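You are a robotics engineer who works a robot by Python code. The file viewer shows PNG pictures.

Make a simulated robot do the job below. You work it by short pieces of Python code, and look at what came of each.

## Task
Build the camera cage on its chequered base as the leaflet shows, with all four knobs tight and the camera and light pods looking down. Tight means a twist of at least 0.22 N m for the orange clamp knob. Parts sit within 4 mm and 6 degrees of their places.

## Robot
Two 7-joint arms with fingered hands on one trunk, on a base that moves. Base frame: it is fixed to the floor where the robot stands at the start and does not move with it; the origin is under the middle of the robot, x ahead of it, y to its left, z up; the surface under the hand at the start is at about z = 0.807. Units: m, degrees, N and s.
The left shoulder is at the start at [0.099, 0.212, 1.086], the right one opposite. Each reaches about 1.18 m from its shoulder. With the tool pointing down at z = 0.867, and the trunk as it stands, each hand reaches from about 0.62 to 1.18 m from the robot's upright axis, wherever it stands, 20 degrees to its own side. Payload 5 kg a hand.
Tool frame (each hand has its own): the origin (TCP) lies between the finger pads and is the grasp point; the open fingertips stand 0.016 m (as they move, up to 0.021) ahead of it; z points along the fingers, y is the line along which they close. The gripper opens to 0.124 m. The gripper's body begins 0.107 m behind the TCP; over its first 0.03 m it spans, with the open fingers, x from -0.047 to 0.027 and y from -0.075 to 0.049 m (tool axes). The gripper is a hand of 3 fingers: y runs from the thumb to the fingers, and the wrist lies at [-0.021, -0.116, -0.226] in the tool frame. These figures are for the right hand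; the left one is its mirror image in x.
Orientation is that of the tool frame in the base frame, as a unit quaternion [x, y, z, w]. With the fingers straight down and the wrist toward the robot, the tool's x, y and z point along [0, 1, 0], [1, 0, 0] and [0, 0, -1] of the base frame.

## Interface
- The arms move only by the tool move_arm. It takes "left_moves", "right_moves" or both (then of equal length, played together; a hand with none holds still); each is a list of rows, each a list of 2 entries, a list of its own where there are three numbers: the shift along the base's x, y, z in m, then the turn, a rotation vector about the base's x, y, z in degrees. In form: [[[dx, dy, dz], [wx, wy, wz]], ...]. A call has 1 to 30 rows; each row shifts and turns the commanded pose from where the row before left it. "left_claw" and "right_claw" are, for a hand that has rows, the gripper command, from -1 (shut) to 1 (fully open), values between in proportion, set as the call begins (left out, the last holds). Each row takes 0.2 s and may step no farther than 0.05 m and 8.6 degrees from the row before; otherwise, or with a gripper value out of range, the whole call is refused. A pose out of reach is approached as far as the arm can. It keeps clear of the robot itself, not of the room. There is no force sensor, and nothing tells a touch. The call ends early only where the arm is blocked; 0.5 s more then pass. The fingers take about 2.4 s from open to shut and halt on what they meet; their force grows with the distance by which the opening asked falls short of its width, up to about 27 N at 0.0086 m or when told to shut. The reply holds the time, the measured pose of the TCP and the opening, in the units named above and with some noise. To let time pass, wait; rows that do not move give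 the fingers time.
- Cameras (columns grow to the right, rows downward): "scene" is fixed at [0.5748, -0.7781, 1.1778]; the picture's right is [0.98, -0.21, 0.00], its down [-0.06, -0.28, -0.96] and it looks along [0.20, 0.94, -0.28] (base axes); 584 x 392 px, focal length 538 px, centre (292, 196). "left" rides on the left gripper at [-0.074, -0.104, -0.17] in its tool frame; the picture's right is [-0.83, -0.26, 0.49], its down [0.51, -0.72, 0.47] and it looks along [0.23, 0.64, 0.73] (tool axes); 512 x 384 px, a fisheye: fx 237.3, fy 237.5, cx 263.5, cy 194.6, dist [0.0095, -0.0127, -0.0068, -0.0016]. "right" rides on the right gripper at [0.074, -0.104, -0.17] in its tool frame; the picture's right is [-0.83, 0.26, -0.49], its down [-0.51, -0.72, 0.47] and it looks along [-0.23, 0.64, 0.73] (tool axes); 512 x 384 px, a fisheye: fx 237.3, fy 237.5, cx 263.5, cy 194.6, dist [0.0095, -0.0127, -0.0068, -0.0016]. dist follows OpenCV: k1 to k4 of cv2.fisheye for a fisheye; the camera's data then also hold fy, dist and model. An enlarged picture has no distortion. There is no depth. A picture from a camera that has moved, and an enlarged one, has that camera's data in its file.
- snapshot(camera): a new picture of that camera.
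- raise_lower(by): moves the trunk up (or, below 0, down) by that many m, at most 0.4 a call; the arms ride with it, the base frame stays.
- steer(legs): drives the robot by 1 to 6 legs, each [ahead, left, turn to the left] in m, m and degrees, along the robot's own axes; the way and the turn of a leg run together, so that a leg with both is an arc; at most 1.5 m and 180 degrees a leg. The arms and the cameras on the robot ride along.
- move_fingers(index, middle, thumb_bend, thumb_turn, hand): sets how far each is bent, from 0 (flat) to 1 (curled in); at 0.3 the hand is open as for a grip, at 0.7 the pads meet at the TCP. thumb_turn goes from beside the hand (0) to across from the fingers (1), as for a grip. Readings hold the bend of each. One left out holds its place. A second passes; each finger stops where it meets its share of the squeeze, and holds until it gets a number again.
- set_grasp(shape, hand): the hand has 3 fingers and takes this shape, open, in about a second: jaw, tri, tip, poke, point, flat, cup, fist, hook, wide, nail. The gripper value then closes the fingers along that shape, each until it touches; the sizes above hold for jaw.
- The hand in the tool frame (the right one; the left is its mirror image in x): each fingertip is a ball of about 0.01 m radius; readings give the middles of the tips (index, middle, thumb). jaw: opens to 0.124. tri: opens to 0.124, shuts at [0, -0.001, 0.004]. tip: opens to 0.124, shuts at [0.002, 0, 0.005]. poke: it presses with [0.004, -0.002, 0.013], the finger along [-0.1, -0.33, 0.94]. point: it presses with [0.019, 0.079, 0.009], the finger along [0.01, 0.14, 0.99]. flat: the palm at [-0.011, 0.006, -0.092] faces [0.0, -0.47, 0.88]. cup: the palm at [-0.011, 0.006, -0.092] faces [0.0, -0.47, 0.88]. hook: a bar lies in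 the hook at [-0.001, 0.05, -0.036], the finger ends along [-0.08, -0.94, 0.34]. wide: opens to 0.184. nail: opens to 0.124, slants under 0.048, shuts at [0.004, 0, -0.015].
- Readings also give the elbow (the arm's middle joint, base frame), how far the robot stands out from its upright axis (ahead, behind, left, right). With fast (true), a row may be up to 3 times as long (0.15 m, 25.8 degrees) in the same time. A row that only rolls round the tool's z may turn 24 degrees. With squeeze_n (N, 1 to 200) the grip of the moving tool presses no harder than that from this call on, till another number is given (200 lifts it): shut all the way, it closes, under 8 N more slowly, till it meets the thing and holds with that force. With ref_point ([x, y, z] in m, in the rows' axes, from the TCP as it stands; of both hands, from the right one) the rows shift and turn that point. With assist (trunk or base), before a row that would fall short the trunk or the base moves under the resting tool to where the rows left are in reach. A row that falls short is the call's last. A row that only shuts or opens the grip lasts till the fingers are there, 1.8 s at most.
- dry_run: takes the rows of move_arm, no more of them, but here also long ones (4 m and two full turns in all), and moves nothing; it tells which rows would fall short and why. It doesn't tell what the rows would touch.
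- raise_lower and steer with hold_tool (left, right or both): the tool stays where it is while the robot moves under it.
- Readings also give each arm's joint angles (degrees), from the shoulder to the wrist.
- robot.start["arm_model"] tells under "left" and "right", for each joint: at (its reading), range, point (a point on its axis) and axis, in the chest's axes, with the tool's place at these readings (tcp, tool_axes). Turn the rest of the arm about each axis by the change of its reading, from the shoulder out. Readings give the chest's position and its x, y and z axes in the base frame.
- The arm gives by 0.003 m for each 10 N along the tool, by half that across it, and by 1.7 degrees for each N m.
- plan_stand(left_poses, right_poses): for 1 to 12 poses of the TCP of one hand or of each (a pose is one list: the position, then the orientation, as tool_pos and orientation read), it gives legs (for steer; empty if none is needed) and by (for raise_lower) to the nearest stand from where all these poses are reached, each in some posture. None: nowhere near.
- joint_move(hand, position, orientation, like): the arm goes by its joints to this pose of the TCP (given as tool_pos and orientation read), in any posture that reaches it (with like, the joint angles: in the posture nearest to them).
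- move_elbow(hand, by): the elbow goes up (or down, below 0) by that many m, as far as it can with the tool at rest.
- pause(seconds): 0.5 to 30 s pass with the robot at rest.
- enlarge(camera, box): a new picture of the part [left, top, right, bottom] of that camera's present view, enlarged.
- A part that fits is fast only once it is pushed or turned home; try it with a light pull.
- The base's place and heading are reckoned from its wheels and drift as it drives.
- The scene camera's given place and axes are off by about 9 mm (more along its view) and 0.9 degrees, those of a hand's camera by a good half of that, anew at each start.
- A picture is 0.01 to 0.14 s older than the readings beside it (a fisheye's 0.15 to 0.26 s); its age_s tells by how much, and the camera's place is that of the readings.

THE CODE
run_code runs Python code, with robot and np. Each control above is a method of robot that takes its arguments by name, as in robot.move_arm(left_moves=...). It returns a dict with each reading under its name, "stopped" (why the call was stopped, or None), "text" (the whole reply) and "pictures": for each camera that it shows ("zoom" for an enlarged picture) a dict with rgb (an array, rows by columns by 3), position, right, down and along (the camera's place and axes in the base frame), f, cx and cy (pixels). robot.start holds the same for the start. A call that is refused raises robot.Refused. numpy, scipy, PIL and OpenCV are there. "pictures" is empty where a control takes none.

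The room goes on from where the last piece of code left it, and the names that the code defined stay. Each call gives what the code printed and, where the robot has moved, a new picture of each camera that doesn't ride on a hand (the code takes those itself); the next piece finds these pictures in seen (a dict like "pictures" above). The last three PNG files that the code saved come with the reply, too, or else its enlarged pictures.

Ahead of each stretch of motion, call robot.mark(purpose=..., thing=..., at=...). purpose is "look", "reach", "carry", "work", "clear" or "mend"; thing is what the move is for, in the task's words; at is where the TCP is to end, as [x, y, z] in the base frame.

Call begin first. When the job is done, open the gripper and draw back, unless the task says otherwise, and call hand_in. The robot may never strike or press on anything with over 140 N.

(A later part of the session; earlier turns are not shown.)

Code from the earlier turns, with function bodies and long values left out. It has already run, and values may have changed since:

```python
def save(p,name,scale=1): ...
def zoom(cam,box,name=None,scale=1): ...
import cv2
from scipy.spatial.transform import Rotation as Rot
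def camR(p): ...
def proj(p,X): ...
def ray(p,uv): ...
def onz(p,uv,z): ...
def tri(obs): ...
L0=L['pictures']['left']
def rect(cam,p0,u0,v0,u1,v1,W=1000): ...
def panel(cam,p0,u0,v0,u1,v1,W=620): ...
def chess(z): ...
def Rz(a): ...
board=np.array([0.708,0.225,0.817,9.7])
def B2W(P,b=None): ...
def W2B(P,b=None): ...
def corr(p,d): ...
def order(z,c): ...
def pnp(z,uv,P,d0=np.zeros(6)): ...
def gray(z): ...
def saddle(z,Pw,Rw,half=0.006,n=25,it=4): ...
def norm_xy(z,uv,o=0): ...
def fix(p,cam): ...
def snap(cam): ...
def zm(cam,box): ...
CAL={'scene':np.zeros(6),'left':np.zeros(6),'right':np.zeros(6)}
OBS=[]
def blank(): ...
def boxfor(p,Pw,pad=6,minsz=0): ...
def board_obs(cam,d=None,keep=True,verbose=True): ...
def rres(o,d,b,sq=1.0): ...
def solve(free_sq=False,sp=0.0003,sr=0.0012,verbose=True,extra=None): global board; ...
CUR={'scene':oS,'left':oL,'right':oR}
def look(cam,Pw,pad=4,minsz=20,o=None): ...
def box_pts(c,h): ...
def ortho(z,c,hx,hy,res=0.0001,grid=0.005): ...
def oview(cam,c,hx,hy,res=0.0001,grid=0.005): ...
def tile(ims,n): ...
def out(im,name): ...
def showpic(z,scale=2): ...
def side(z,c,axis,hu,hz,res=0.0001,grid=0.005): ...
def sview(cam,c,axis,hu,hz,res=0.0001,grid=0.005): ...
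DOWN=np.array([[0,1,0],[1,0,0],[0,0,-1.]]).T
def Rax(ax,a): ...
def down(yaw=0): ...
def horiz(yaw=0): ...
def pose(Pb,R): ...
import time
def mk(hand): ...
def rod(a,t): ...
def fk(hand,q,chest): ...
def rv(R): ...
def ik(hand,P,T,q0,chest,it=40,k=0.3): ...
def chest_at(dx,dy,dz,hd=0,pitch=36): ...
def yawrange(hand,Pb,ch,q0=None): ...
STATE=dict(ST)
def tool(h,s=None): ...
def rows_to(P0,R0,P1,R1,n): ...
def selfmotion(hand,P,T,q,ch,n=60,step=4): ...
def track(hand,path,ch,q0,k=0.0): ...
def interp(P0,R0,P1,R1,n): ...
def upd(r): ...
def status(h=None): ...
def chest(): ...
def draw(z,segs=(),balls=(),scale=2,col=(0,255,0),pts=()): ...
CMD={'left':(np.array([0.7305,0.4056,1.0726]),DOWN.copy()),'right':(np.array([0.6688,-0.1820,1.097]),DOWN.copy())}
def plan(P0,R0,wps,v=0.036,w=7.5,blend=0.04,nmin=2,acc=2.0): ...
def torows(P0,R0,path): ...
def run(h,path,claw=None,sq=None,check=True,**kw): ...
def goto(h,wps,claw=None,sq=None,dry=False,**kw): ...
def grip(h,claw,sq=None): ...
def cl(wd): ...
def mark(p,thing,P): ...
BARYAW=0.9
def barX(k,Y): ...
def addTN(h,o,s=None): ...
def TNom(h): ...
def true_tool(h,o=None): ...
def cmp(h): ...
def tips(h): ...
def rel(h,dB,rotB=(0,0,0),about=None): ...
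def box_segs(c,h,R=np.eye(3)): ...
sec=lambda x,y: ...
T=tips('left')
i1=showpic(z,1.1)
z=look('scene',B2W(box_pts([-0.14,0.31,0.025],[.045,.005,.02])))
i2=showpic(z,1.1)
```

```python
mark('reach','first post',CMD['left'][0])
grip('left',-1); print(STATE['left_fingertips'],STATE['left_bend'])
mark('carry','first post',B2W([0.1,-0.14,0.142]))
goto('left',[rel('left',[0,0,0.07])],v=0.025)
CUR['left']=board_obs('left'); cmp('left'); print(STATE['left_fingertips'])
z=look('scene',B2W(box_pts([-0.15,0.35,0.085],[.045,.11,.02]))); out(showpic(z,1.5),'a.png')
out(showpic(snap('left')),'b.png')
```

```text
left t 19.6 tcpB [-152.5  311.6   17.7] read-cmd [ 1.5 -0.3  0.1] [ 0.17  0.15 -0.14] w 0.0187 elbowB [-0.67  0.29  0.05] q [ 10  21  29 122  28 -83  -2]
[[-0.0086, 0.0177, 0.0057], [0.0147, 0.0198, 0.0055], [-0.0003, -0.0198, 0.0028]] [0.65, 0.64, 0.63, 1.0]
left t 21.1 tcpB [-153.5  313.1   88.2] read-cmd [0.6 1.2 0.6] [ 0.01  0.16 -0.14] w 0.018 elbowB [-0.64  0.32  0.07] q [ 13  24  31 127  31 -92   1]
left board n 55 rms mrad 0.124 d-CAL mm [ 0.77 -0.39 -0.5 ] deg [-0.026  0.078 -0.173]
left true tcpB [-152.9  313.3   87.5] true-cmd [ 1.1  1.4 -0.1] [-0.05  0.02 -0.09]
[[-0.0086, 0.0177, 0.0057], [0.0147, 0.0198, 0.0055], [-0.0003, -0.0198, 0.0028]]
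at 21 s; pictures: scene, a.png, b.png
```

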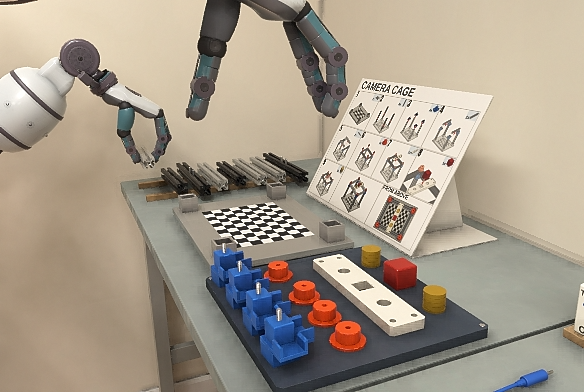

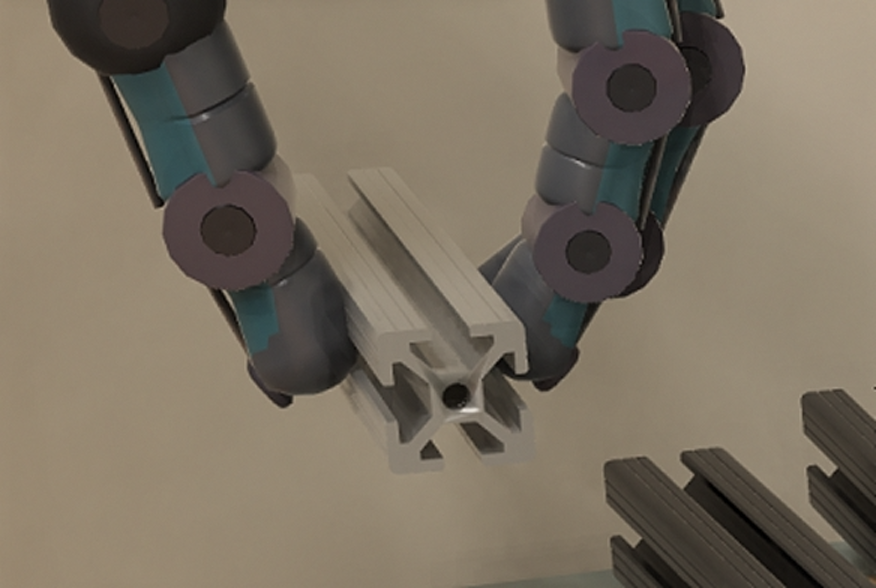

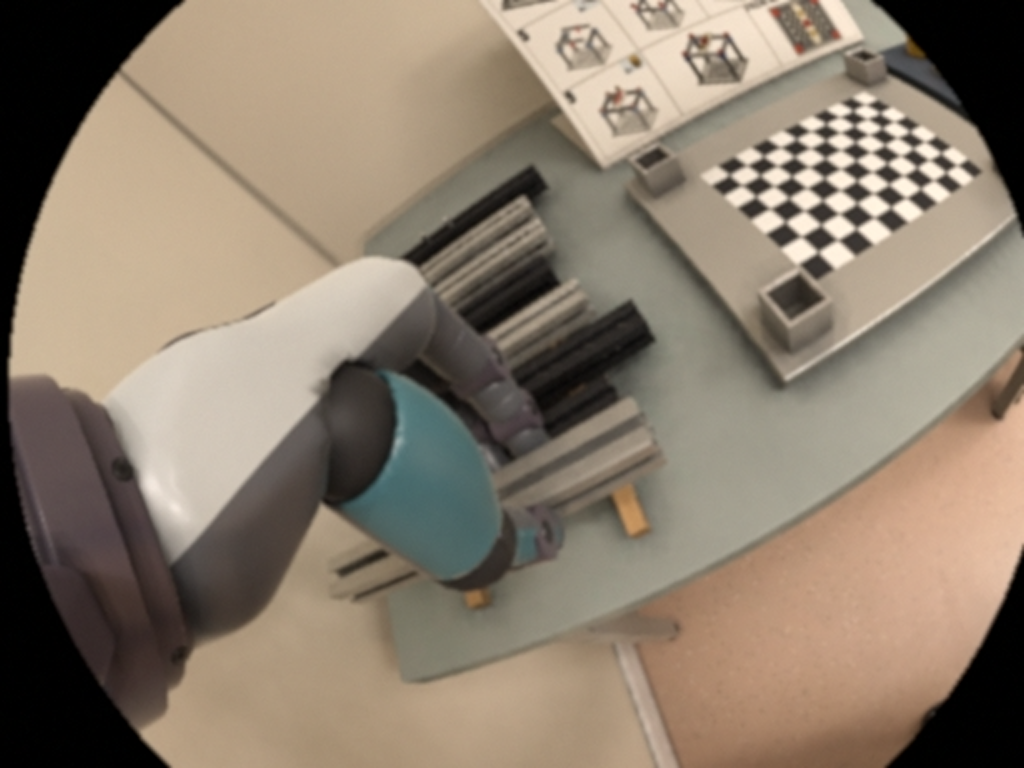

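```python
from scipy.ndimage import map_coordinates as mc, gaussian_filter1d as gf1
E3=np.eye(3)
def toB(p):
    q=dict(p); Rb=Rz(board[3]); q['position']=W2B(p['position'])
    for k in('right','down','along'): q[k]=p[k]@Rb
    return q
def lookB(cam,Pb,pad=4,minsz=20):
    z=look(cam,B2W(Pb),pad,minsz); return None if z is None else toB(z)
def toolB(h):
    P,R=true_tool(h); return W2B(P),Rz(board[3]).T@R
class Model:
    def __init__(s): s.p=[];s.t=[];s.n1=[];s.n2=[];s.r=[];s.w=[];s.boxes=[];s.cyls=[]
    def edge(s,A,B,n1,n2,r=0,step=0.003,w=1):
        A=np.array(A,float);B=np.array(B,float);L=np.linalg.norm(B-A);n=max(1,int(round(L/step)))
        for k in range(n): s.add(A+(B-A)*(k+.5)/n,(B-A)/L,n1,n2,r,w)
    def add(s,p,t,n1,n2,r,w): s.p.append(p);s.t.append(t);s.n1.append(n1);s.n2.append(n2);s.r.append(r);s.w.append(w)
    def box(s,c,h,r=0,step=0.003,occ=True,skip=(),w=1):
        c=np.array(c,float);h=np.array(h,float)
        for a in range(3):
            b,d=(a+1)%3,(a+2)%3
            for sb in(-1,1):
                for sd in(-1,1):
                    if (b,sb) in skip or (d,sd) in skip: continue
                    m=c+E3[b]*sb*h[b]+E3[d]*sd*h[d]; s.edge(m-E3[a]*(h[a]-r),m+E3[a]*(h[a]-r),E3[b]*sb,E3[d]*sd,r,step,w)
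        if occ: s.boxes.append((c,h-0.0003-r*0.3))
    def circle(s,c,rad,nz,hole=False,r=0,n=32,w=1):
        for t in np.arange(n)*2*np.pi/n:
            e=np.array([np.cos(t),np.sin(t),0]); s.add(np.array(c)+rad*e,np.array([-e[1],e[0],0]),E3[2]*nz,(E3[2]*nz if hole else e),r,w)
    def cyl(s,c,rad,z0,z1,step=0.002,occ=True,w=1):
        for z in np.arange(z0+step/2,z1,step):
            for sg in(-1,1): s.add(np.array([c[0],c[1],z]),E3[2],np.array([sg,0,0.]),np.zeros(3),-rad,w)
        if occ: s.cyls.append((np.array(c[:2]),rad-0.0005,z0+0.0003,z1-0.0003))
    def done(s):
        for k in('p','t','n1','n2','r','w'): setattr(s,k,np.array(getattr(s,k),float))
        return s
def barmodel(L,pins=False):
    m=Model(); a=0.0125; g=0.0033; h=L/2   # long axis = local y
    for sx in(-1,1):
        for sz in(-1,1): m.edge([sx*a,-h,sz*a],[sx*a,h,sz*a],E3[0]*sx,E3[2]*sz,0.0013,0.004)
    for ax,ot in((0,2),(2,0)):
        for s1 in(-1,1):
            for s2 in(-1,1):
                c=E3[ax]*s1*a+E3[ot]*s2*g; m.edge(c-E3[1]*h,c+E3[1]*h,E3[ax]*s1,E3[ax]*s1,0,0.004,0.7)
                for se in(-1,1): m.edge(c+E3[1]*h*se+E3[ot]*s2*0.0005,c+E3[1]*h*se+E3[ot]*s2*0.0075,E3[ax]*s1,E3[1]*se,0,0.0015,1.5)
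    m.boxes.append((np.zeros(3),np.array([a-0.0007,h-0.0003,a-0.0007])))
    if pins:
        for y in(-0.016,0.016): m.cyl([0,y,0],0.003,0.0125,0.0225,0.0015,occ=False)
    return m.done()
POST=barmodel(0.2); SHORT=barmodel(0.174); LONG=barmodel(0.254)
m=Model(); m.box([0,0,0.0148],[0.017,0.017,0.0148],skip=[(2,-1)]); SOCK=m.done()
WORLD={f'sock{sx}{sy}':(SOCK,np.array([sx*.1,sy*.14,0]),E3) for sx in(-1,1) for sy in(-1,1)}
def hand_caps(h):
    try: P,R=toolB(h)
    except Exception: P,R=tool(h); P=W2B(P); R=Rz(board[3]).T@R
    t=np.array(STATE[h+'_fingertips']); sg=1 if h=='left' else -1; C=[]
    op=np.clip((0.07+t[2][1])/0.05,0,1)
    k1=t[2]+[0,-0.003-0.014*op,-0.024]; k2=np.array([0,t[2][1]*0.4-0.04,-0.062]); k3=np.array([0,-0.045,-0.12])
    C+=[(t[2],k1,.0135),(k1,k2,.016),(k2,k3,.024)]
    for f in t[:2]:
        k1=f+[0,0.012,-0.017]; k2=np.array([f[0],f[1]*0.6+0.028,-0.046]); k3=np.array([f[0],0.028,-0.095]); C+=[(f,k1,.012),(k1,k2,.013),(k2,k3,.014)]
    C+=[(np.array([0.003*sg,0.015,-0.105]),np.array([0.005*sg,-0.05,-0.145]),.032),(np.array([0.005*sg,-0.05,-0.145]),np.array([0.021*sg,-0.116,-0.226]),.036)]
    C=[(P+R@a,P+R@b,r) for a,b,r in C]
    return C+[(C[-1][1],W2B(STATE[h+'_elbow']),0.05)]
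def occ_box(O,X,c,hh):
    d=X-O; d=np.where(np.abs(d)<1e-9,1e-9,d); t1=(c-hh-O)/d; t2=(c+hh-O)/d
    tn=np.minimum(t1,t2).max(1); tf=np.maximum(t1,t2).min(1); return (tn<tf)&(tn<1-1e-4)&(tf>0)
def occ_cyl(O,X,c,rad,z0,z1):
    d=X-O; o=O[:2]-c; A=(d[:,:2]**2).sum(1)+1e-12; Bq=d[:,:2]@o; Cq=o@o-rad*rad; D=Bq*Bq-A*Cq; sq=np.sqrt(np.maximum(D,0))
    dz=np.where(np.abs(d[:,2])<1e-9,1e-9,d[:,2]); ta=(z0-O[2])/dz; tb=(z1-O[2])/dz
    tn=np.maximum((-Bq-sq)/A,np.minimum(ta,tb)); tf=np.minimum((-Bq+sq)/A,np.maximum(ta,tb)); return (D>0)&(tn<tf)&(tn<1-1e-4)&(tf>0)
def occ_cap(O,X,a,b,r):
    o=np.zeros(len(X),bool); d=X-O; L=(d*d).sum(1)
    for c in np.linspace(a,b,int(np.linalg.norm(b-a)/(r*0.6))+2):
        t=np.clip(d@(c-O)/L,0,1); o|=np.linalg.norm(O+d*t[:,None]-c,axis=1)<r
    return o
def occ_model(O,X,m,P,R):
    Ol=(O-P)@R; Xl=(X-P)@R; o=np.zeros(len(X),bool)
    for c,hh in m.boxes: o|=occ_box(Ol,Xl,c,hh)
    for c in m.cyls: o|=occ_cyl(Ol,Xl,*c)
    return o
def visible(z,m,P,R,caps,others):
    O=z['position']; Ol=(O-P)@R; v=Ol-m.p; v/=np.linalg.norm(v,axis=1)[:,None]
    f1=(m.n1*v).sum(1); f2=(m.n2*v).sum(1); p=m.p.copy(); w=m.w.copy()
    ns=np.cross(m.t,v); nn=np.linalg.norm(ns,axis=1); ns/=np.maximum(nn,1e-9)[:,None]
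    cy=m.r<0; p[cy]+=ns[cy]*(-m.r[cy]*m.n1[cy,0])[:,None]
    same=np.abs(m.n1-m.n2).sum(1)<1e-6
    ok=np.where(same,f1>0.12,(f1>0.02)|(f2>0.02))|cy; sil=((f1>0)^(f2>0))&(m.r>0); cre=(f1>0)&(f2>0)&~same
    ns*=np.sign((ns*(m.n1+m.n2)).sum(1))[:,None]
    p[sil]+=(m.r[:,None]*(ns-m.n1-m.n2))[sil]; p[cre]-=(0.29*m.r[:,None]*(m.n1+m.n2))[cre]
    w[cre]*=0.6; ok&=~(cre&(m.r>0.0011)); ok&=nn>0.1
    X=p@R.T+P; T=m.t@R.T; ok&=~occ_model(O,X,m,P,R)
    for mo,Po,Ro in others: ok&=~occ_model(O,X,mo,Po,Ro)
    for c in caps: ok&=~occ_cap(O,X,*c)
    ok&=((X-O)@z['along']>0.02); uv=proj(z,X); H,W=z['rgb'].shape[:2]; ok&=(uv[:,0]>3)&(uv[:,0]<W-4)&(uv[:,1]>3)&(uv[:,1]<H-4)
    return X[ok],T[ok],w[ok]
def profiles(z,X,T,rng,ds):
    d=X-z['position']; N=np.cross(T,d); N/=np.linalg.norm(N,axis=1)[:,None]
    s=np.arange(-rng,rng+ds/2,ds); uv=proj(z,X); dn=(proj(z,X+N*1e-3)-uv)/1e-3; dt=(proj(z,X+T*1e-3)-uv)/1e-3
    if 'img' not in z: z['img']=np.log(cv2.GaussianBlur(z['rgb'].astype(np.float32),(0,0),0.7)+25)
    pr=0
    for k in(-0.0006,0,0.0006):
        q=(uv[:,None]+dn[:,None]*s[None,:,None]+dt[:,None]*k).astype(np.float32)
        pr=pr+cv2.remap(z['img'],q[...,0],q[...,1],cv2.INTER_LINEAR,borderMode=cv2.BORDER_REPLICATE)/3
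    g=np.linalg.norm(gf1(pr,0.00012/ds,axis=1,order=1),axis=2)/ds*1e-3*np.maximum(1,1e3*2/np.linalg.norm(dn,axis=1))[:,None]
    return N,s,g,np.linalg.norm(dn,axis=1)
def fit(m,P,R,pics,sp=(.002,)*3,sr=(2,)*3,name=None,hands=('left','right'),verbose=True,rng=0.005,seed=0,extra=()):
    P=np.array(P,float); P0,R0=P.copy(),R.copy(); caps=[c for h in hands for c in hand_caps(h)]; others=[v for k,v in WORLD.items() if k!=name]+list(extra)
    sig=np.r_[sp,np.radians(sr)]; rs=np.random.default_rng(seed); ds=0.00008
    for it in range(5):
        D=[]
        for z in pics:
            X,T,w=visible(z,m,P,R,caps,others)
            if len(X)==0: continue
            N,s,g,sc=profiles(z,X,T,rng if it<2 else 0.001,ds); D.append((np.c_[N,np.cross(X-P,N)],g,w,sc))
        J=np.vstack([d[0] for d in D]); G=np.vstack([d[1] for d in D]); w=np.concatenate([d[2] for d in D]); sc=np.concatenate([d[3] for d in D])
        cur=np.r_[P-P0,rv(R@R0.T)]
        if it<2:
            S=G/(G+0.25); S=S-gf1(S,0.0012/ds,axis=1)*0.8; best=None; ar=np.arange(len(J))
            for trial in range(4 if it==0 else 1):
                mu=np.zeros(6); C=np.diag((sig*(1 if it==0 else 0.3))**2)
                for k in range(14):
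                    Sk=gf1(S,max(0.0004*0.8**k,0.0001)/ds,axis=1); xs=rs.multivariate_normal(mu,C,500)
                    ii=np.clip(np.rint((xs@J.T-s[0])/ds).astype(int),0,len(s)-1); scr=(Sk[ar,ii]*w).sum(1)/w.sum()-0.002*(((xs+cur)/sig)**2).sum(1)
                    el=xs[np.argsort(-scr)[:40]]; C=0.7*((el-mu).T@(el-mu))/40+0.3*C; mu=el.mean(0)
                if best is None or scr.max()>best[0]: best=(scr.max(),xs[np.argmax(scr)])
            x=best[1]
        else:
            Sg=G*np.exp(-s**2/(2*0.0004**2)); k=np.clip(Sg.argmax(1),1,len(s)-2); ar=np.arange(len(J))
            for _ in range(3): k=np.clip(k+np.where(G[ar,k+1]>G[ar,k],1,np.where(G[ar,k-1]>G[ar,k],-1,0)),1,len(s)-2)
            a,b,c=G[ar,k-1],G[ar,k],G[ar,k+1]; e=s[k]+ds*np.clip(0.5*(a-c)/np.minimum(a-2*b+c,-1e-9),-1,1)
            w0=w*b/(b+0.15)*(b>0.05)/(0.0002**2+(0.7/sc)**2)/4; x=np.zeros(6)
            for _ in range(6):
                r=e-J@x; ww=w0/(1+(r/0.0002)**2); H=(J.T*ww)@J+np.diag(1/sig**2); x=np.linalg.solve(H,(J.T*ww)@e-cur/sig**2)
        P=P+x[:3]; R=Rot.from_rotvec(x[3:]).as_matrix()@R
    sd=np.sqrt(np.diag(np.linalg.inv(H)))
    if verbose: print('fit',name,'P',np.round(P*1000,1),'dP',np.round((P-P0)*1000,1),'dR',np.round(np.degrees(rv(R@R0.T)),2),'sd',np.round(sd[:3]*1000,2),np.round(np.degrees(sd[3:]),2),'n',[len(d[0]) for d in D],'inl %.2f'%((np.abs(r)<0.0003)&(b>0.05)).mean(),'score %.3f'%best[0])
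    return P,R
def overlay(z,items,scale=1.0,hands=('left','right')):
    im=showpic(z,scale).copy(); caps=[c for h in hands for c in hand_caps(h)]
    for k,(m,P,R) in enumerate(items):
        X,T,w=visible(z,m,P,R,caps,[v for v in list(WORLD.values())+list(items) if not(v[0] is m and np.linalg.norm(v[1]-P)<0.012)])
        if len(X):
            for u in (proj(z,X)+.5)*scale-.5: cv2.circle(im,(int(u[0]*16),int(u[1]*16)),14,[(0,255,0),(255,0,255),(0,255,255)][k%3],-1,cv2.LINE_AA,4)
    return im
def partpics(cams,m,P,R,split=None,pad=0.005):
    pics=[]; lo,hi=m.p.min(0)-pad,m.p.max(0)+pad
    for cam in cams:
        ys=np.linspace(lo[1],hi[1],(split or 1)+1)
        for y0,y1 in zip(ys[:-1],ys[1:]):
            pts=np.array([[x,y,z] for x in(lo[0],hi[0]) for y in(y0,y1) for z in(lo[2],hi[2])])@R.T+P
            o=CUR[cam]; c=W2B(o['pos']); v=pts.mean(0)-c
            if (v/np.linalg.norm(v))@(o['R'][2]@Rz(board[3]))<0.45: continue
            z=lookB(cam,pts,2,12)
            if z is not None: pics.append(z)
    return pics
Pt,Rt=toolB('left'); Rp=Rz(BARYAW); Pp=Pt+[-0.001,0.041,-0.006]
t0=time.time(); pics=partpics(['left'],POST,Pp,Rp,2)+partpics(['scene'],POST,Pp,Rp)
Pp,Rp=fit(POST,Pp,Rp,pics,sp=(.002,.003,.002),sr=(2,3,2),rng=0.007); print(time.time()-t0)
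out(tile([overlay(z,[(POST,Pp,Rp)],1.1) for z in pics],2),'a.png')
```

```text
fit None P [-157.8  351.7   82. ] dP [-3.8 -2.6  0.5] dR [-1.21  0.53 -1.49] sd [0.33 0.11 0.54] [0.31 0.62 0.18] n [128, 18, 211] inl 0.54 score 0.203
2.7146966457366943
at 21 s; pictures: a.png
```

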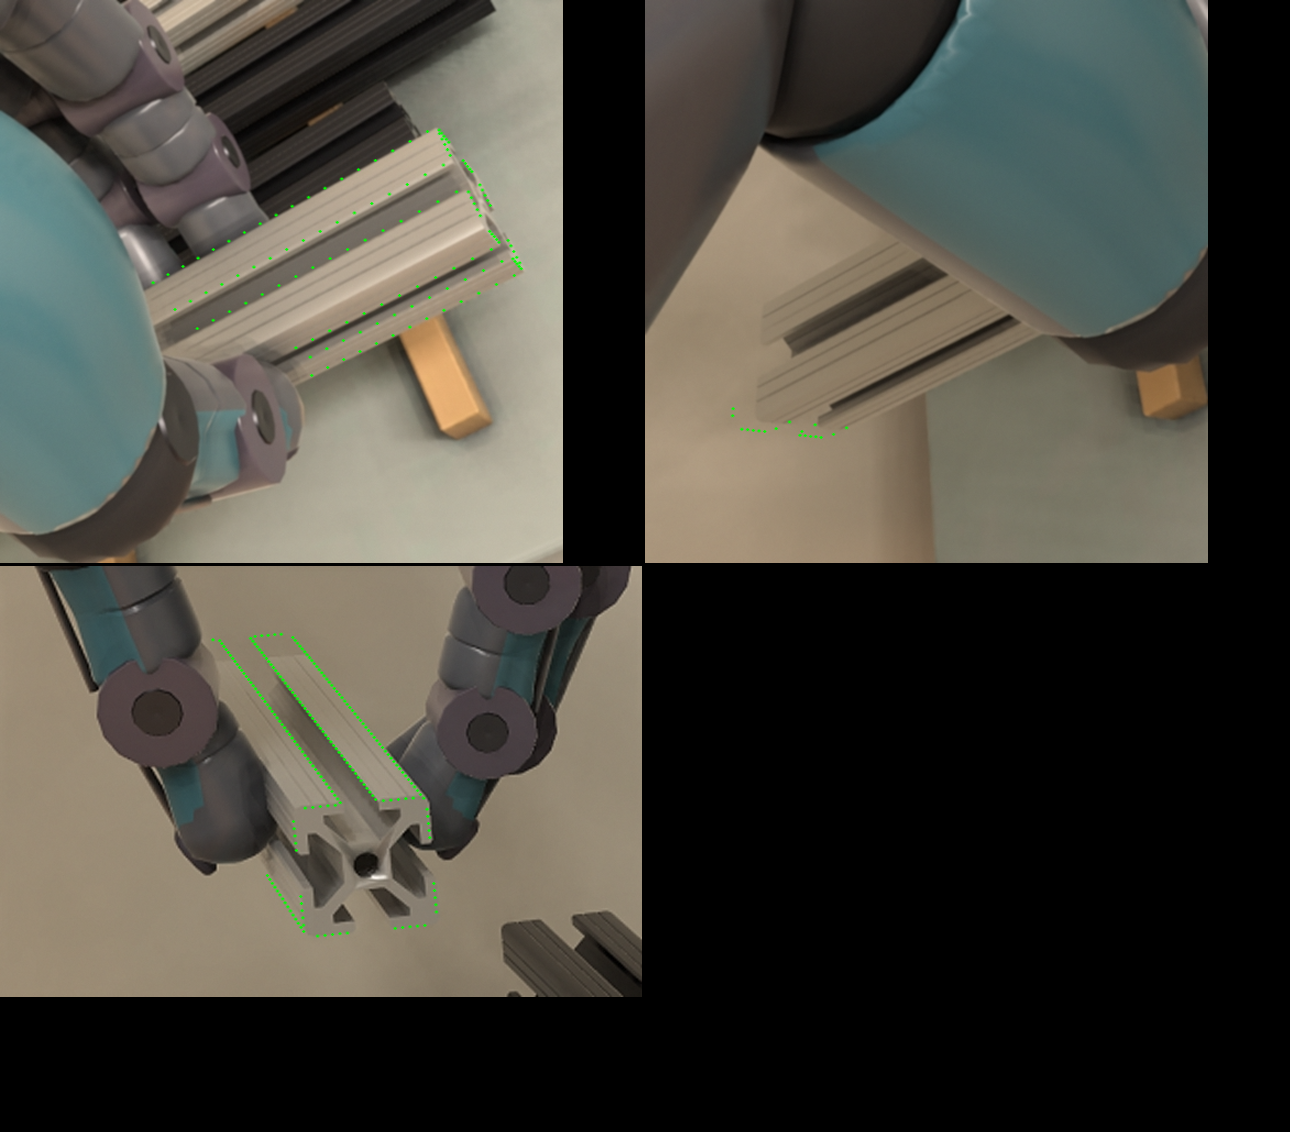

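```python
HPOLY=np.array([(0,370),(105,390),(160,345),(275,300),(345,257),(385,251),(423,267),(445,293),(492,340),(500,420),(497,470),(508,515),(522,530),(520,572),(470,595),(438,582),(332,508),(294,563),(248,619),(194,649),(174,712),(130,767),(0,767)])/2
HM={}
for h in('left','right'):
    pl=HPOLY.copy()
    if h=='right': pl[:,0]=526.5-pl[:,0]
    M=np.zeros((384,528),np.uint8); cv2.fillPoly(M,[np.rint(pl).astype(np.int32)],1); HM[h]=M
FISH=dict(f=237.3,fy=237.5,cx=263.05,cy=194.15,dist=L0['dist'],model='fisheye')
_hand_caps=hand_caps
def hand_caps(h):
    C=_hand_caps(h); return [(c,h,i in(0,3,6)) for i,c in enumerate(C)]
def visible(z,m,P,R,caps,others):
    O=z['position']; Ol=(O-P)@R; v=Ol-m.p; v/=np.linalg.norm(v,axis=1)[:,None]
    f1=(m.n1*v).sum(1); f2=(m.n2*v).sum(1); p=m.p.copy(); w=m.w.copy()
    ns=np.cross(m.t,v); nn=np.linalg.norm(ns,axis=1); ns/=np.maximum(nn,1e-9)[:,None]
    cy=m.r<0; p[cy]+=ns[cy]*(-m.r[cy]*m.n1[cy,0])[:,None]
    same=np.abs(m.n1-m.n2).sum(1)<1e-6
    ok=np.where(same,f1>0.12,(f1>0.02)|(f2>0.02))|cy; sil=((f1>0)^(f2>0))&(m.r>0); cre=(f1>0)&(f2>0)&~same&~cy
    ns*=np.sign((ns*(m.n1+m.n2)).sum(1))[:,None]
    p[sil]+=(m.r[:,None]*(ns-m.n1-m.n2))[sil]; p[cre]-=(0.29*m.r[:,None]*(m.n1+m.n2))[cre]
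    w[cre]*=0.6; ok&=~(cre&(m.r>0.0011)); ok&=nn>0.1
    X=p@R.T+P; T=m.t@R.T; ok&=~occ_model(O,X,m,P,R)
    for mo,Po,Ro in others: ok&=~occ_model(O,X,mo,Po,Ro)
    for c,h,distal in caps:
        if distal or h!=z['cam']: ok&=~occ_cap(O,X,*c)
    if z['cam'] in HM:
        uv=np.rint(proj({**z,**FISH},X)).astype(int); ok&=HM[z['cam']][np.clip(uv[:,1],0,383),np.clip(uv[:,0],0,527)]==0
    ok&=((X-O)@z['along']>0.02); uv=proj(z,X); H,W=z['rgb'].shape[:2]; ok&=(uv[:,0]>3)&(uv[:,0]<W-4)&(uv[:,1]>3)&(uv[:,1]<H-4)
    return X[ok],T[ok],w[ok]
Pp,Rp=fit(POST,Pp,Rp,pics,sp=(.002,.003,.003),sr=(2,3,2),rng=0.008)
print('rot',np.degrees(rv(Rp)))
out(tile([overlay(z,[(POST,Pp,Rp)],0.9) for z in pics],3),'a.png')
```

```text
fit None P [-159.2  351.5   84.3] dP [-1.5 -0.2  2.2] dR [-0.09  0.22 -0.01] sd [0.34 0.11 0.65] [0.38 0.49 0.2 ] n [128, 113, 208] inl 0.50 score 0.187
rot [-1.3035  0.7515 -0.6001]
at 21 s; pictures: a.png
```

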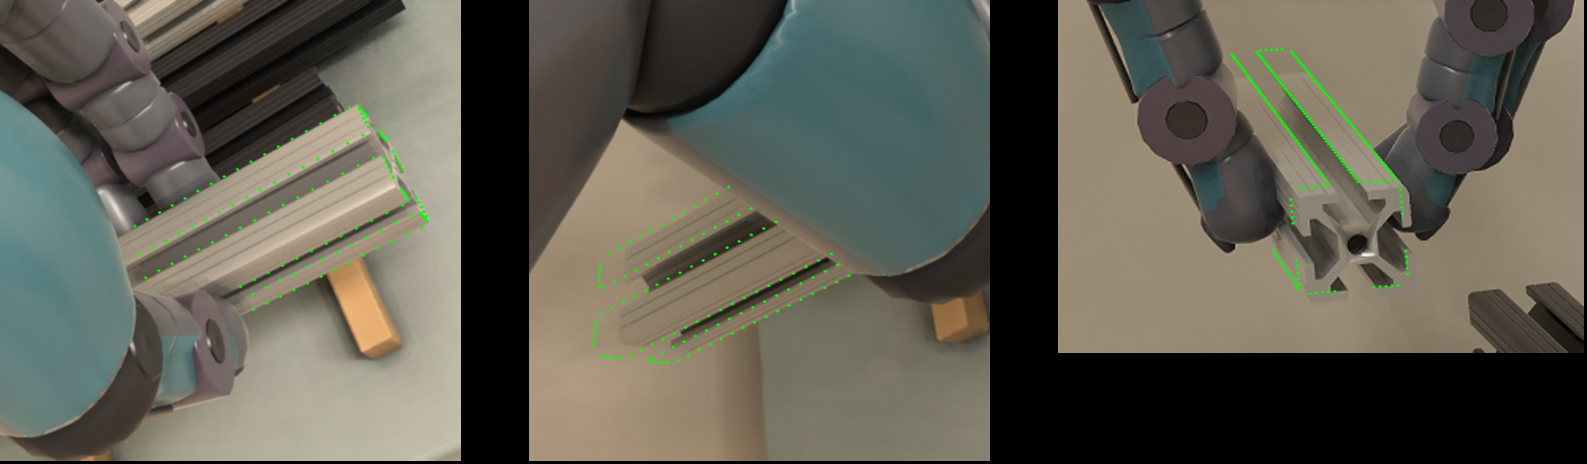

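```python
def search(J,G,w,s,sig,cur,rs,N=240,spread=1.0,levels=(0.0012,0.0007,0.0004,0.00025)):
    ds=s[1]-s[0]; S=G/(G+0.12); S=np.maximum(S-gf1(S,0.001/ds,axis=1)*0.9,0); ar=np.arange(len(J))
    xs=rs.normal(size=(N,6))*sig*spread; xs[0]=0; JJ=(J[:,:,None]*J[:,None,:]).reshape(len(J),36)
    start=rs.integers(0,len(levels)-1,N); start[0]=len(levels)-2
    for li,sg in enumerate(levels):
        A=gf1(S,sg/ds,axis=1,mode='constant')+1e-6; Bm=gf1(S*s,sg/ds,axis=1,mode='constant')/A; act=start<=li
        for k in range(9):
            d=xs[act]@J.T; ii=np.clip(np.rint((d-s[0])/ds).astype(int),0,len(s)-1); a=A[ar,ii]
            ww=w*a/(a+0.03)*(np.abs(d)<s[-1])/(sg*sg*20); e=(Bm[ar,ii]-d)*1.6
            H=(ww@JJ).reshape(-1,6,6)+np.diag(1/sig**2); g=(ww*e)@J-(xs[act]+cur)/sig**2
            xs[act]+=np.linalg.solve(H,g[...,None])[...,0]
    A=gf1(S,0.00015/ds,axis=1); ii=np.clip(np.rint((xs@J.T-s[0])/ds).astype(int),0,len(s)-1)
    scr=(A[ar,ii]*w).sum(1)/w.sum()-0.001*(((xs+cur)/sig)**2).sum(1); k=np.argmax(scr); return scr[k],xs[k]
def fit(m,P,R,pics,sp=(.002,)*3,sr=(2,)*3,name=None,hands=('left','right'),verbose=True,rng=0.006,seed=0,extra=()):
    P=np.array(P,float); P0,R0=P.copy(),R.copy(); caps=[c for h in hands for c in hand_caps(h)]; others=[v for k,v in WORLD.items() if k!=name]+list(extra)
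    sig=np.r_[sp,np.radians(sr)]; rs=np.random.default_rng(seed); ds=0.00008
    for it in range(6):
        D=[]
        for z in pics:
            X,T,w=visible(z,m,P,R,caps,others)
            if len(X)==0: continue
            N,s,g,sc=profiles(z,X,T,rng if it<3 else 0.001,ds); D.append((np.c_[N,np.cross(X-P,N)],g,w,sc))
        J=np.vstack([d[0] for d in D]); G=np.vstack([d[1] for d in D]); w=np.concatenate([d[2] for d in D]); sc=np.concatenate([d[3] for d in D])
        cur=np.r_[P-P0,rv(R@R0.T)]
        if it<3: score,x=search(J,G,w,s,sig,cur,rs,N=(240,120,40)[it],spread=(1,0.6,0.2)[it])
        else:
            Sg=G*np.exp(-s**2/(2*0.0003**2)); k=np.clip(Sg.argmax(1),1,len(s)-2); ar=np.arange(len(J))
            for _ in range(3): k=np.clip(k+np.where(G[ar,k+1]>G[ar,k],1,np.where(G[ar,k-1]>G[ar,k],-1,0)),1,len(s)-2)
            a,b,c=G[ar,k-1],G[ar,k],G[ar,k+1]; e=s[k]+ds*np.clip(0.5*(a-c)/np.minimum(a-2*b+c,-1e-9),-1,1)
            w0=w*b/(b+0.1)*(b>0.03)/(0.0002**2+(0.7/sc)**2)/4; x=np.zeros(6)
            for _ in range(6):
                r=e-J@x; ww=w0/(1+(r/0.0002)**2); H=(J.T*ww)@J+np.diag(1/sig**2); x=np.linalg.solve(H,(J.T*ww)@e-cur/sig**2)
        P=P+x[:3]; R=Rot.from_rotvec(x[3:]).as_matrix()@R
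    sd=np.sqrt(np.diag(np.linalg.inv(H)))
    if verbose: print('fit',name,'P',np.round(P*1000,1),'dP',np.round((P-P0)*1000,1),'dR',np.round(np.degrees(rv(R@R0.T)),2),'sd',np.round(sd[:3]*1000,2),np.round(np.degrees(sd[3:]),2),'n',[len(d[0]) for d in D],'inl %.2f'%((np.abs(r)<0.0003)&(b>0.03)).mean(),'score %.3f'%score)
    return P,R
t0=time.time()
Pp,Rp=fit(POST,Pt+[-0.001,0.041,-0.006],Rz(BARYAW),pics,sp=(.002,.002,.003),sr=(2,3,2),rng=0.009)
print('rot',np.degrees(rv(Rp)),time.time()-t0)
out(tile([overlay(z,[(POST,Pp,Rp)],0.9) for z in pics],3),'a.png')
```

```text
fit None P [-158.3  351.8   82.8] dP [-4.4 -2.5  1.3] dR [-0.79  0.87 -1.14] sd [0.2  0.11 0.38] [0.22 0.5  0.12] n [128, 112, 209] inl 0.50 score 0.176
rot [-0.7856  0.8723 -0.2357] 0.37816381454467773
at 21 s; pictures: a.png
```

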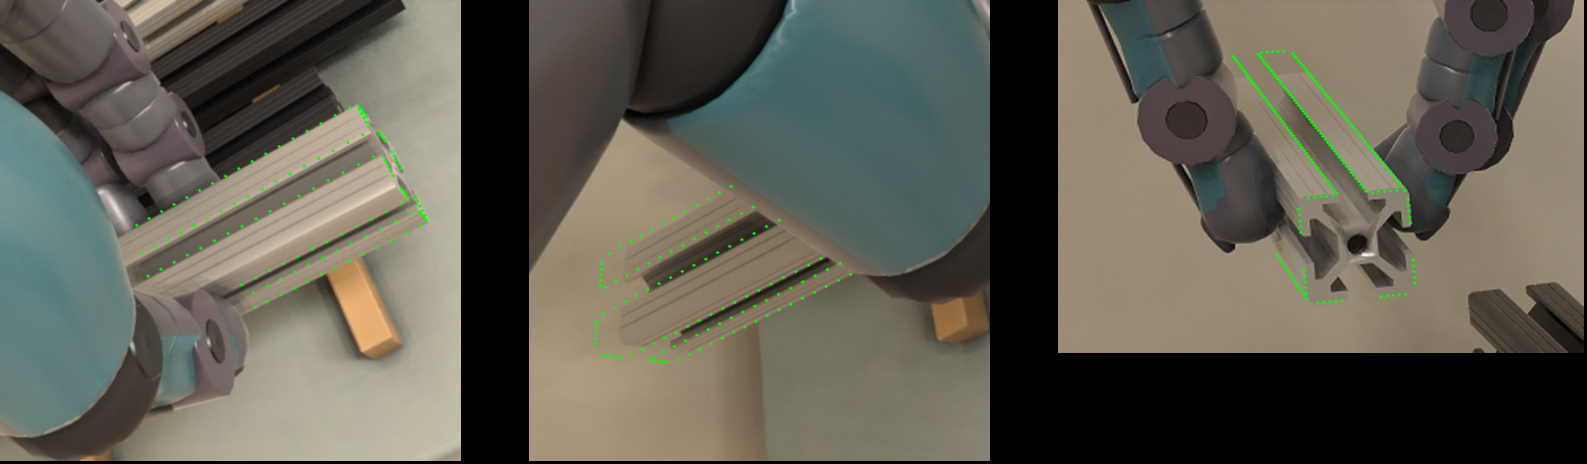

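```python
print(tri([(pics[1],np.array([627-529,249])/0.9),(pics[2],np.array([1300-1058,73])/0.9)]))
print(tri([(pics[0],np.array([360,105])/0.9),(pics[2],np.array([1404-1058,187])/0.9)]))
Ra=Rz(0.5)@Rax('x',-3.5)
Pq,Rq=fit(POST,[-0.156,0.351,0.078],Ra,pics,sp=(.001,.001,.001),sr=(1,1,1),rng=0.009); print(np.degrees(rv(Rq)))
out(tile([overlay(z,[(POST,Pq,Rq)],0.9) for z in pics],3),'a.png')
```

```text
(array([-0.1439,  0.4495,  0.0878]), [array([0.4, 0.8]), array([ 0.7, -0.6])])
(array([-0.1472,  0.2513,  0.0968]), [array([-1.3, -2.2]), array([-2.1,  1.6])])
fit None P [-156.5  351.6   79.5] dP [-0.5  0.6  1.5] dR [ 0.75 -0.17 -1.57] sd [0.1  0.12 0.13] [0.07 0.41 0.06] n [128, 106, 213] inl 0.54 score 0.178
[-2.7513 -0.1366 -1.0733]
at 21 s; pictures: a.png
```

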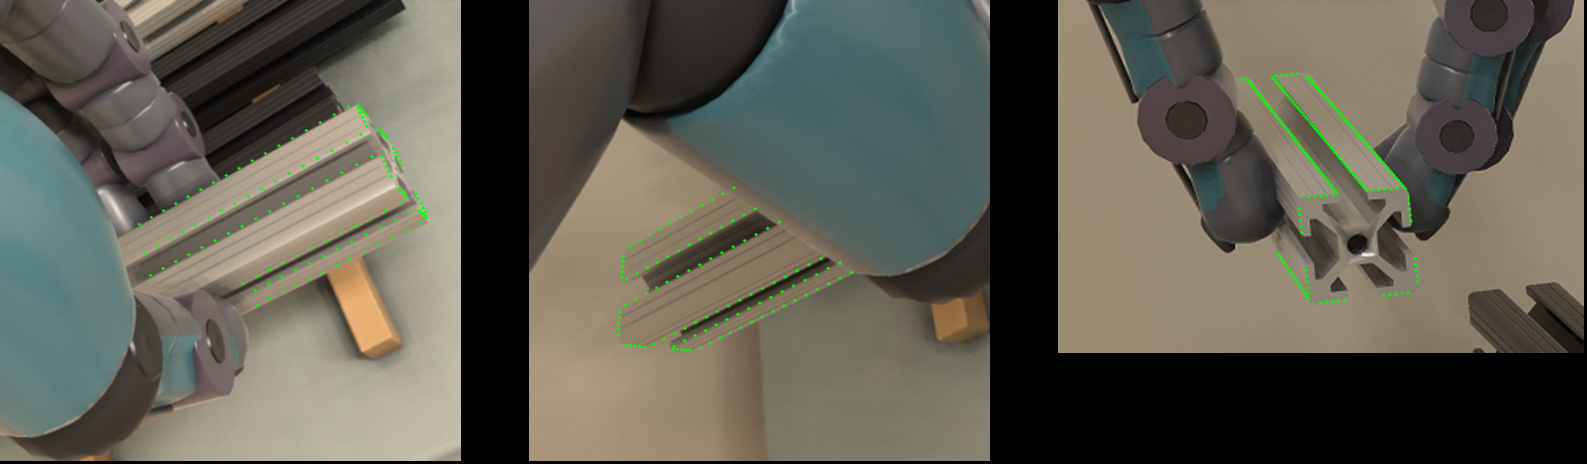

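```python
Pq,Rq=fit(POST,Pq,Rq,pics,sp=(.0007,.0007,.0007),sr=(.5,3,.5),rng=0.004); print(np.degrees(rv(Rq)))
ims=[overlay(z,[(POST,Pq,Rq)],1.2) for z in (pics[0],pics[2])]
RACK={}
for k,(nm,mm) in enumerate([('A',POST),('s1',SHORT),('L1',LONG),('B',POST),('s2',SHORT),('C',POST),('D',POST),('L2',LONG)]):
    if k: WORLD[nm]=(mm,np.array([barX(k,0.353),0.351+0.0008*k*0.98,0.0122]),Rz(BARYAW))
for nm in ('s1','L1','B','C'):
    mm,P,R=WORLD[nm]; pc=partpics(['left','scene'],mm,P,R); P,R=fit(mm,P,R,pc,sp=(.001,.001,.0005),sr=(.3,1,.5),name=nm,rng=0.004); print(np.degrees(rv(R)))
    if nm=='B': ims+=[overlay(z,[(mm,P,R)],1.2) for z in pc]
for nm in ('sock-11','sock11','sock1-1'):
  mm,P,R=WORLD[nm]
  for cams in (['left','scene'],['right','scene']):
    pc=partpics(cams,mm,P,R); fit(mm,P,R,pc,sp=(.001,.001,.001),sr=(.1,.1,.1),name=nm,rng=0.003)
out(tile(ims,2),'a.png')
```

```text
fit None P [-156.6  351.6   79.6] dP [-0.1 -0.   0.1] dR [ 0.04  0.3  -0.02] sd [0.09 0.12 0.12] [0.07 0.44 0.05] n [128, 106, 213] inl 0.53 score 0.184
[-2.7095  0.1603 -1.0852]
fit s1 P [-94.8 352.2  11.8] dP [-0.5  0.5 -0.4] dR [ 0.35 -0.19 -1.2 ] sd [0.09 0.19 0.11] [0.07 0.39 0.06] n [142, 318] inl 0.51 score 0.139
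[ 0.3438 -0.1955 -0.3031]
fit L1 P [-43.6 353.5  12.1] dP [ 0.7  1.  -0.1] dR [0.02 0.3  0.02] sd [0.08 0.14 0.1 ] [0.04 0.33 0.04] n [173, 444] inl 0.58 score 0.228
[0.0182 0.3015 0.9243]
fit B P [  6.2 353.9  12.2] dP [ 0.5  0.5 -0. ] dR [ 0.08 -0.08  0.11] sd [0.1  0.17 0.1 ] [0.06 0.36 0.06] n [167, 360] inl 0.51 score 0.236
[ 0.0835 -0.0758  1.0078]
fit C P [106.2 355.6  12.2] dP [ 0.6  0.7 -0. ] dR [ 0.16 -0.94  0.09] sd [0.11 0.16 0.1 ] [0.06 0.38 0.06] n [182, 334] inl 0.57 score 0.214
[ 0.1491 -0.9388  0.9863]
fit sock-11 P [-99.9 140.4   0.9] dP [0.1 0.4 0.9] dR [ 0.01 -0.   -0.  ] sd [0.1  0.1  0.13] [0.1 0.1 0.1] n [74, 74] inl 0.78 score 0.314
fit sock-11 P [-99.9 140.3   1.1] dP [0.1 0.3 1.1] dR [ 0.01 -0.   -0.01] sd [0.2  0.93 0.3 ] [0.1 0.1 0.1] n [74] inl 0.80 score 0.338
fit sock11 P [100.2 140.2   0.5] dP [0.2 0.2 0.5] dR [ 0.   -0.01  0.  ] sd [0.11 0.09 0.12] [0.1 0.1 0.1] n [74, 74] inl 0.76 score 0.323
fit sock11 P [100.1 139.9   0.9] dP [ 0.1 -0.1  0.9] dR [ 0.01 -0.01 -0.01] sd [0.3  0.74 0.25] [0.1 0.1 0.1] n [74, 74] inl 0.54 score 0.228
fit sock1-1 P [  99.5 -139.3    0.5] dP [-0.5  0.7  0.5] dR [ 0.   -0.02 -0.  ] sd [0.1  0.12 0.09] [0.1 0.1 0.1] n [74, 74] inl 0.93 score 0.330
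fit sock1-1 P [  98.7 -141.1    1.1] dP [-1.3 -1.1  1.1] dR [ 0.02 -0.01  0.  ] sd [0.15 0.15 0.16] [0.1 0.1 0.1] n [74, 74] inl 0.76 score 0.271
at 21 s; pictures: a.png
```

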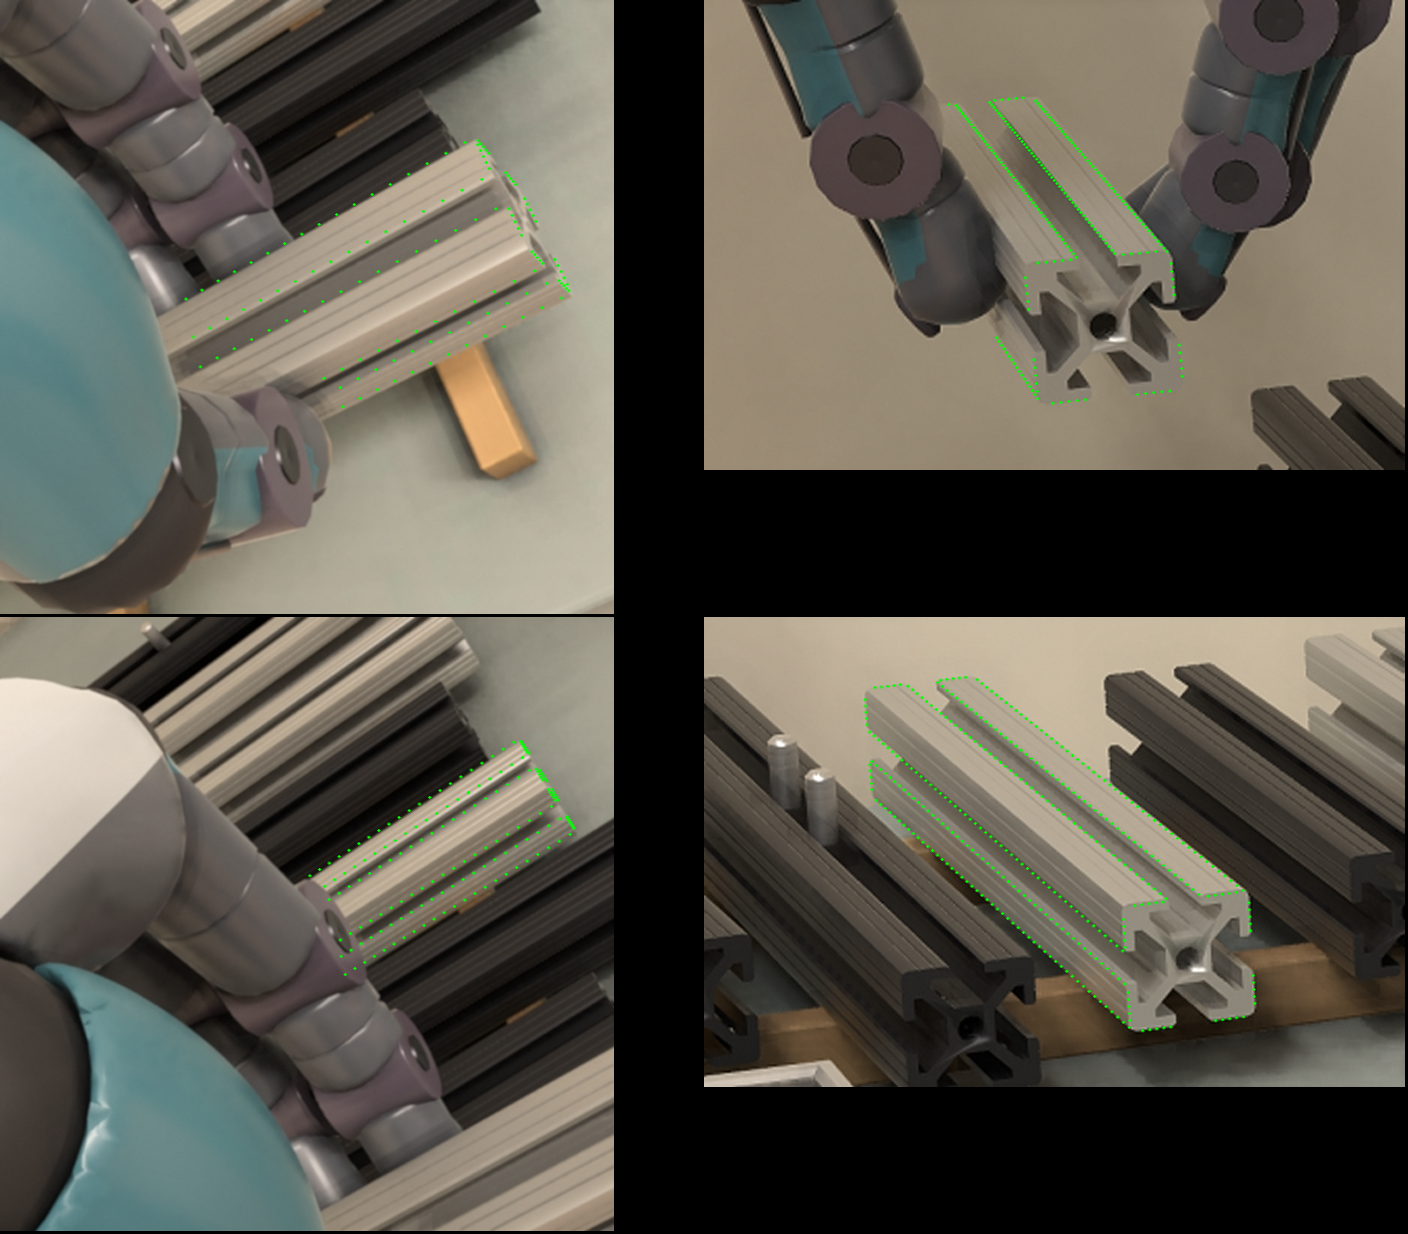

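```python
m=Model(); m.box([0,0,0.015],[0.017,0.017,0.015],skip=[(2,-1)]); SOCK=m.done()
for k in list(WORLD):
    if k.startswith('sock'): WORLD[k]=(SOCK,)+WORLD[k][1:]
HELD={}
def hold(h,P,R):
    Pt,Rt=toolB(h); HELD[h]=((P-Pt)@Rt,Rt.T@R)
def held(h):
    Pt,Rt=toolB(h); return Pt+Rt@HELD[h][0],Rt@HELD[h][1]
OFF={h:(np.zeros(3),E3) for h in('left','right')}
def setoff(h):
    P,R=true_tool(h); OFF[h]=(P-CMD[h][0],R@CMD[h][1].T)
def cmdB(h,Pb,Rb):
    """command that brings the true tool to this board-frame pose"""
    return B2W(Pb)-OFF[h][0],OFF[h][1].T@Rz(board[3])@Rb
def cmd_part(h,P,R):
    Rt=R@HELD[h][1].T; return cmdB(h,P-Rt@HELD[h][0],Rt)
def readobs(h):
    """no board in view: pose from the readings"""
    p=snap(h); return dict(cam=h,pos=p['position'],R=camR(p),pic=p,d=CAL[h].copy(),idx=np.array([]))
def refresh(hs=('left','right'),keep=(),verbose=False):
    for h in hs:
        o=board_obs(h,keep=h in keep,verbose=verbose)
        if o is None or len(o['idx'])<12:
            print(h,'no board: readings used'); 
            if o is not None and h in keep: OBS.pop()
            o=readobs(h)
        CUR[h]=o; addTN(h,o)
hold('left',Pq,Rq); setoff('left'); print(HELD['left'][0],np.degrees(rv(HELD['left'][1]@DOWN)))
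UP=Rax('x',-90)
w1=cmdB('left',[-0.06,0.15,0.19],Rax('x',-40)@DOWN); w2=cmd_part('left',np.array([0.1,-0.14,0.165]),UP); w3=cmd_part('left',np.array([0.1,-0.14,0.138]),UP)
if goto('left',[w1,w2,w3],dry=True):
    goto('left',[w1,w2,w3]); refresh(keep=('left',),verbose=True); cmp('left')
    P,R=held('left'); pics=partpics(['left','scene','right'],POST,P,R,2)
    P,R=fit(POST,P,R,pics,sp=(.0015,.0015,.001),sr=(2,1,1)); print(np.degrees(rv(R@UP.T)),'bottom',(P+R@[0,0.1,0])*1000)
    out(tile([overlay(z,[(POST,P,R)],0.9) for z in pics],3),'a.png')
```

```text
[ 0.0383 -0.0032  0.0079] [ 0.1563 -2.6559  1.8366]
18 rows; every row is in reach
 model: q [ 46. -12.  27.  88.  58. -71.  17.] max err 0.0000 min margin 11 elbow Ymax 0.31 end [-0.43 -0.02  0.08]
left t 25.2 tcpB [ 104.4 -134.6  177.7] read-cmd [1.2 0.7 1. ] [ 0.02 -0.28  0.13] w 0.0184 elbowB [-0.43  0.18  0.07] q [ 41  13  -3  88  80 -45  29]
left board: only 6
left no board: readings used
right board n 60 rms mrad 0.115 d-CAL mm [-0.01 -0.36  0.24] deg [0.073 0.059 0.033]
left true tcpB [ 105.  -135.1  177.3] true-cmd [1.8 0.2 0.7] [ 0.01 -0.18  0.08]
fit None P [  99.  -139.4  139.5] dP [-1.7  1.8  0.8] dR [2.34 1.21 0.49] sd [0.04 0.04 0.08] [0.03 0.03 0.21] n [130, 109, 113, 185, 211, 214] inl 0.76 score 0.296
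[2.4055 1.0034 0.6579] bottom [  97.2592 -135.2538   39.6365]
at 25 s; pictures: scene, a.png
```

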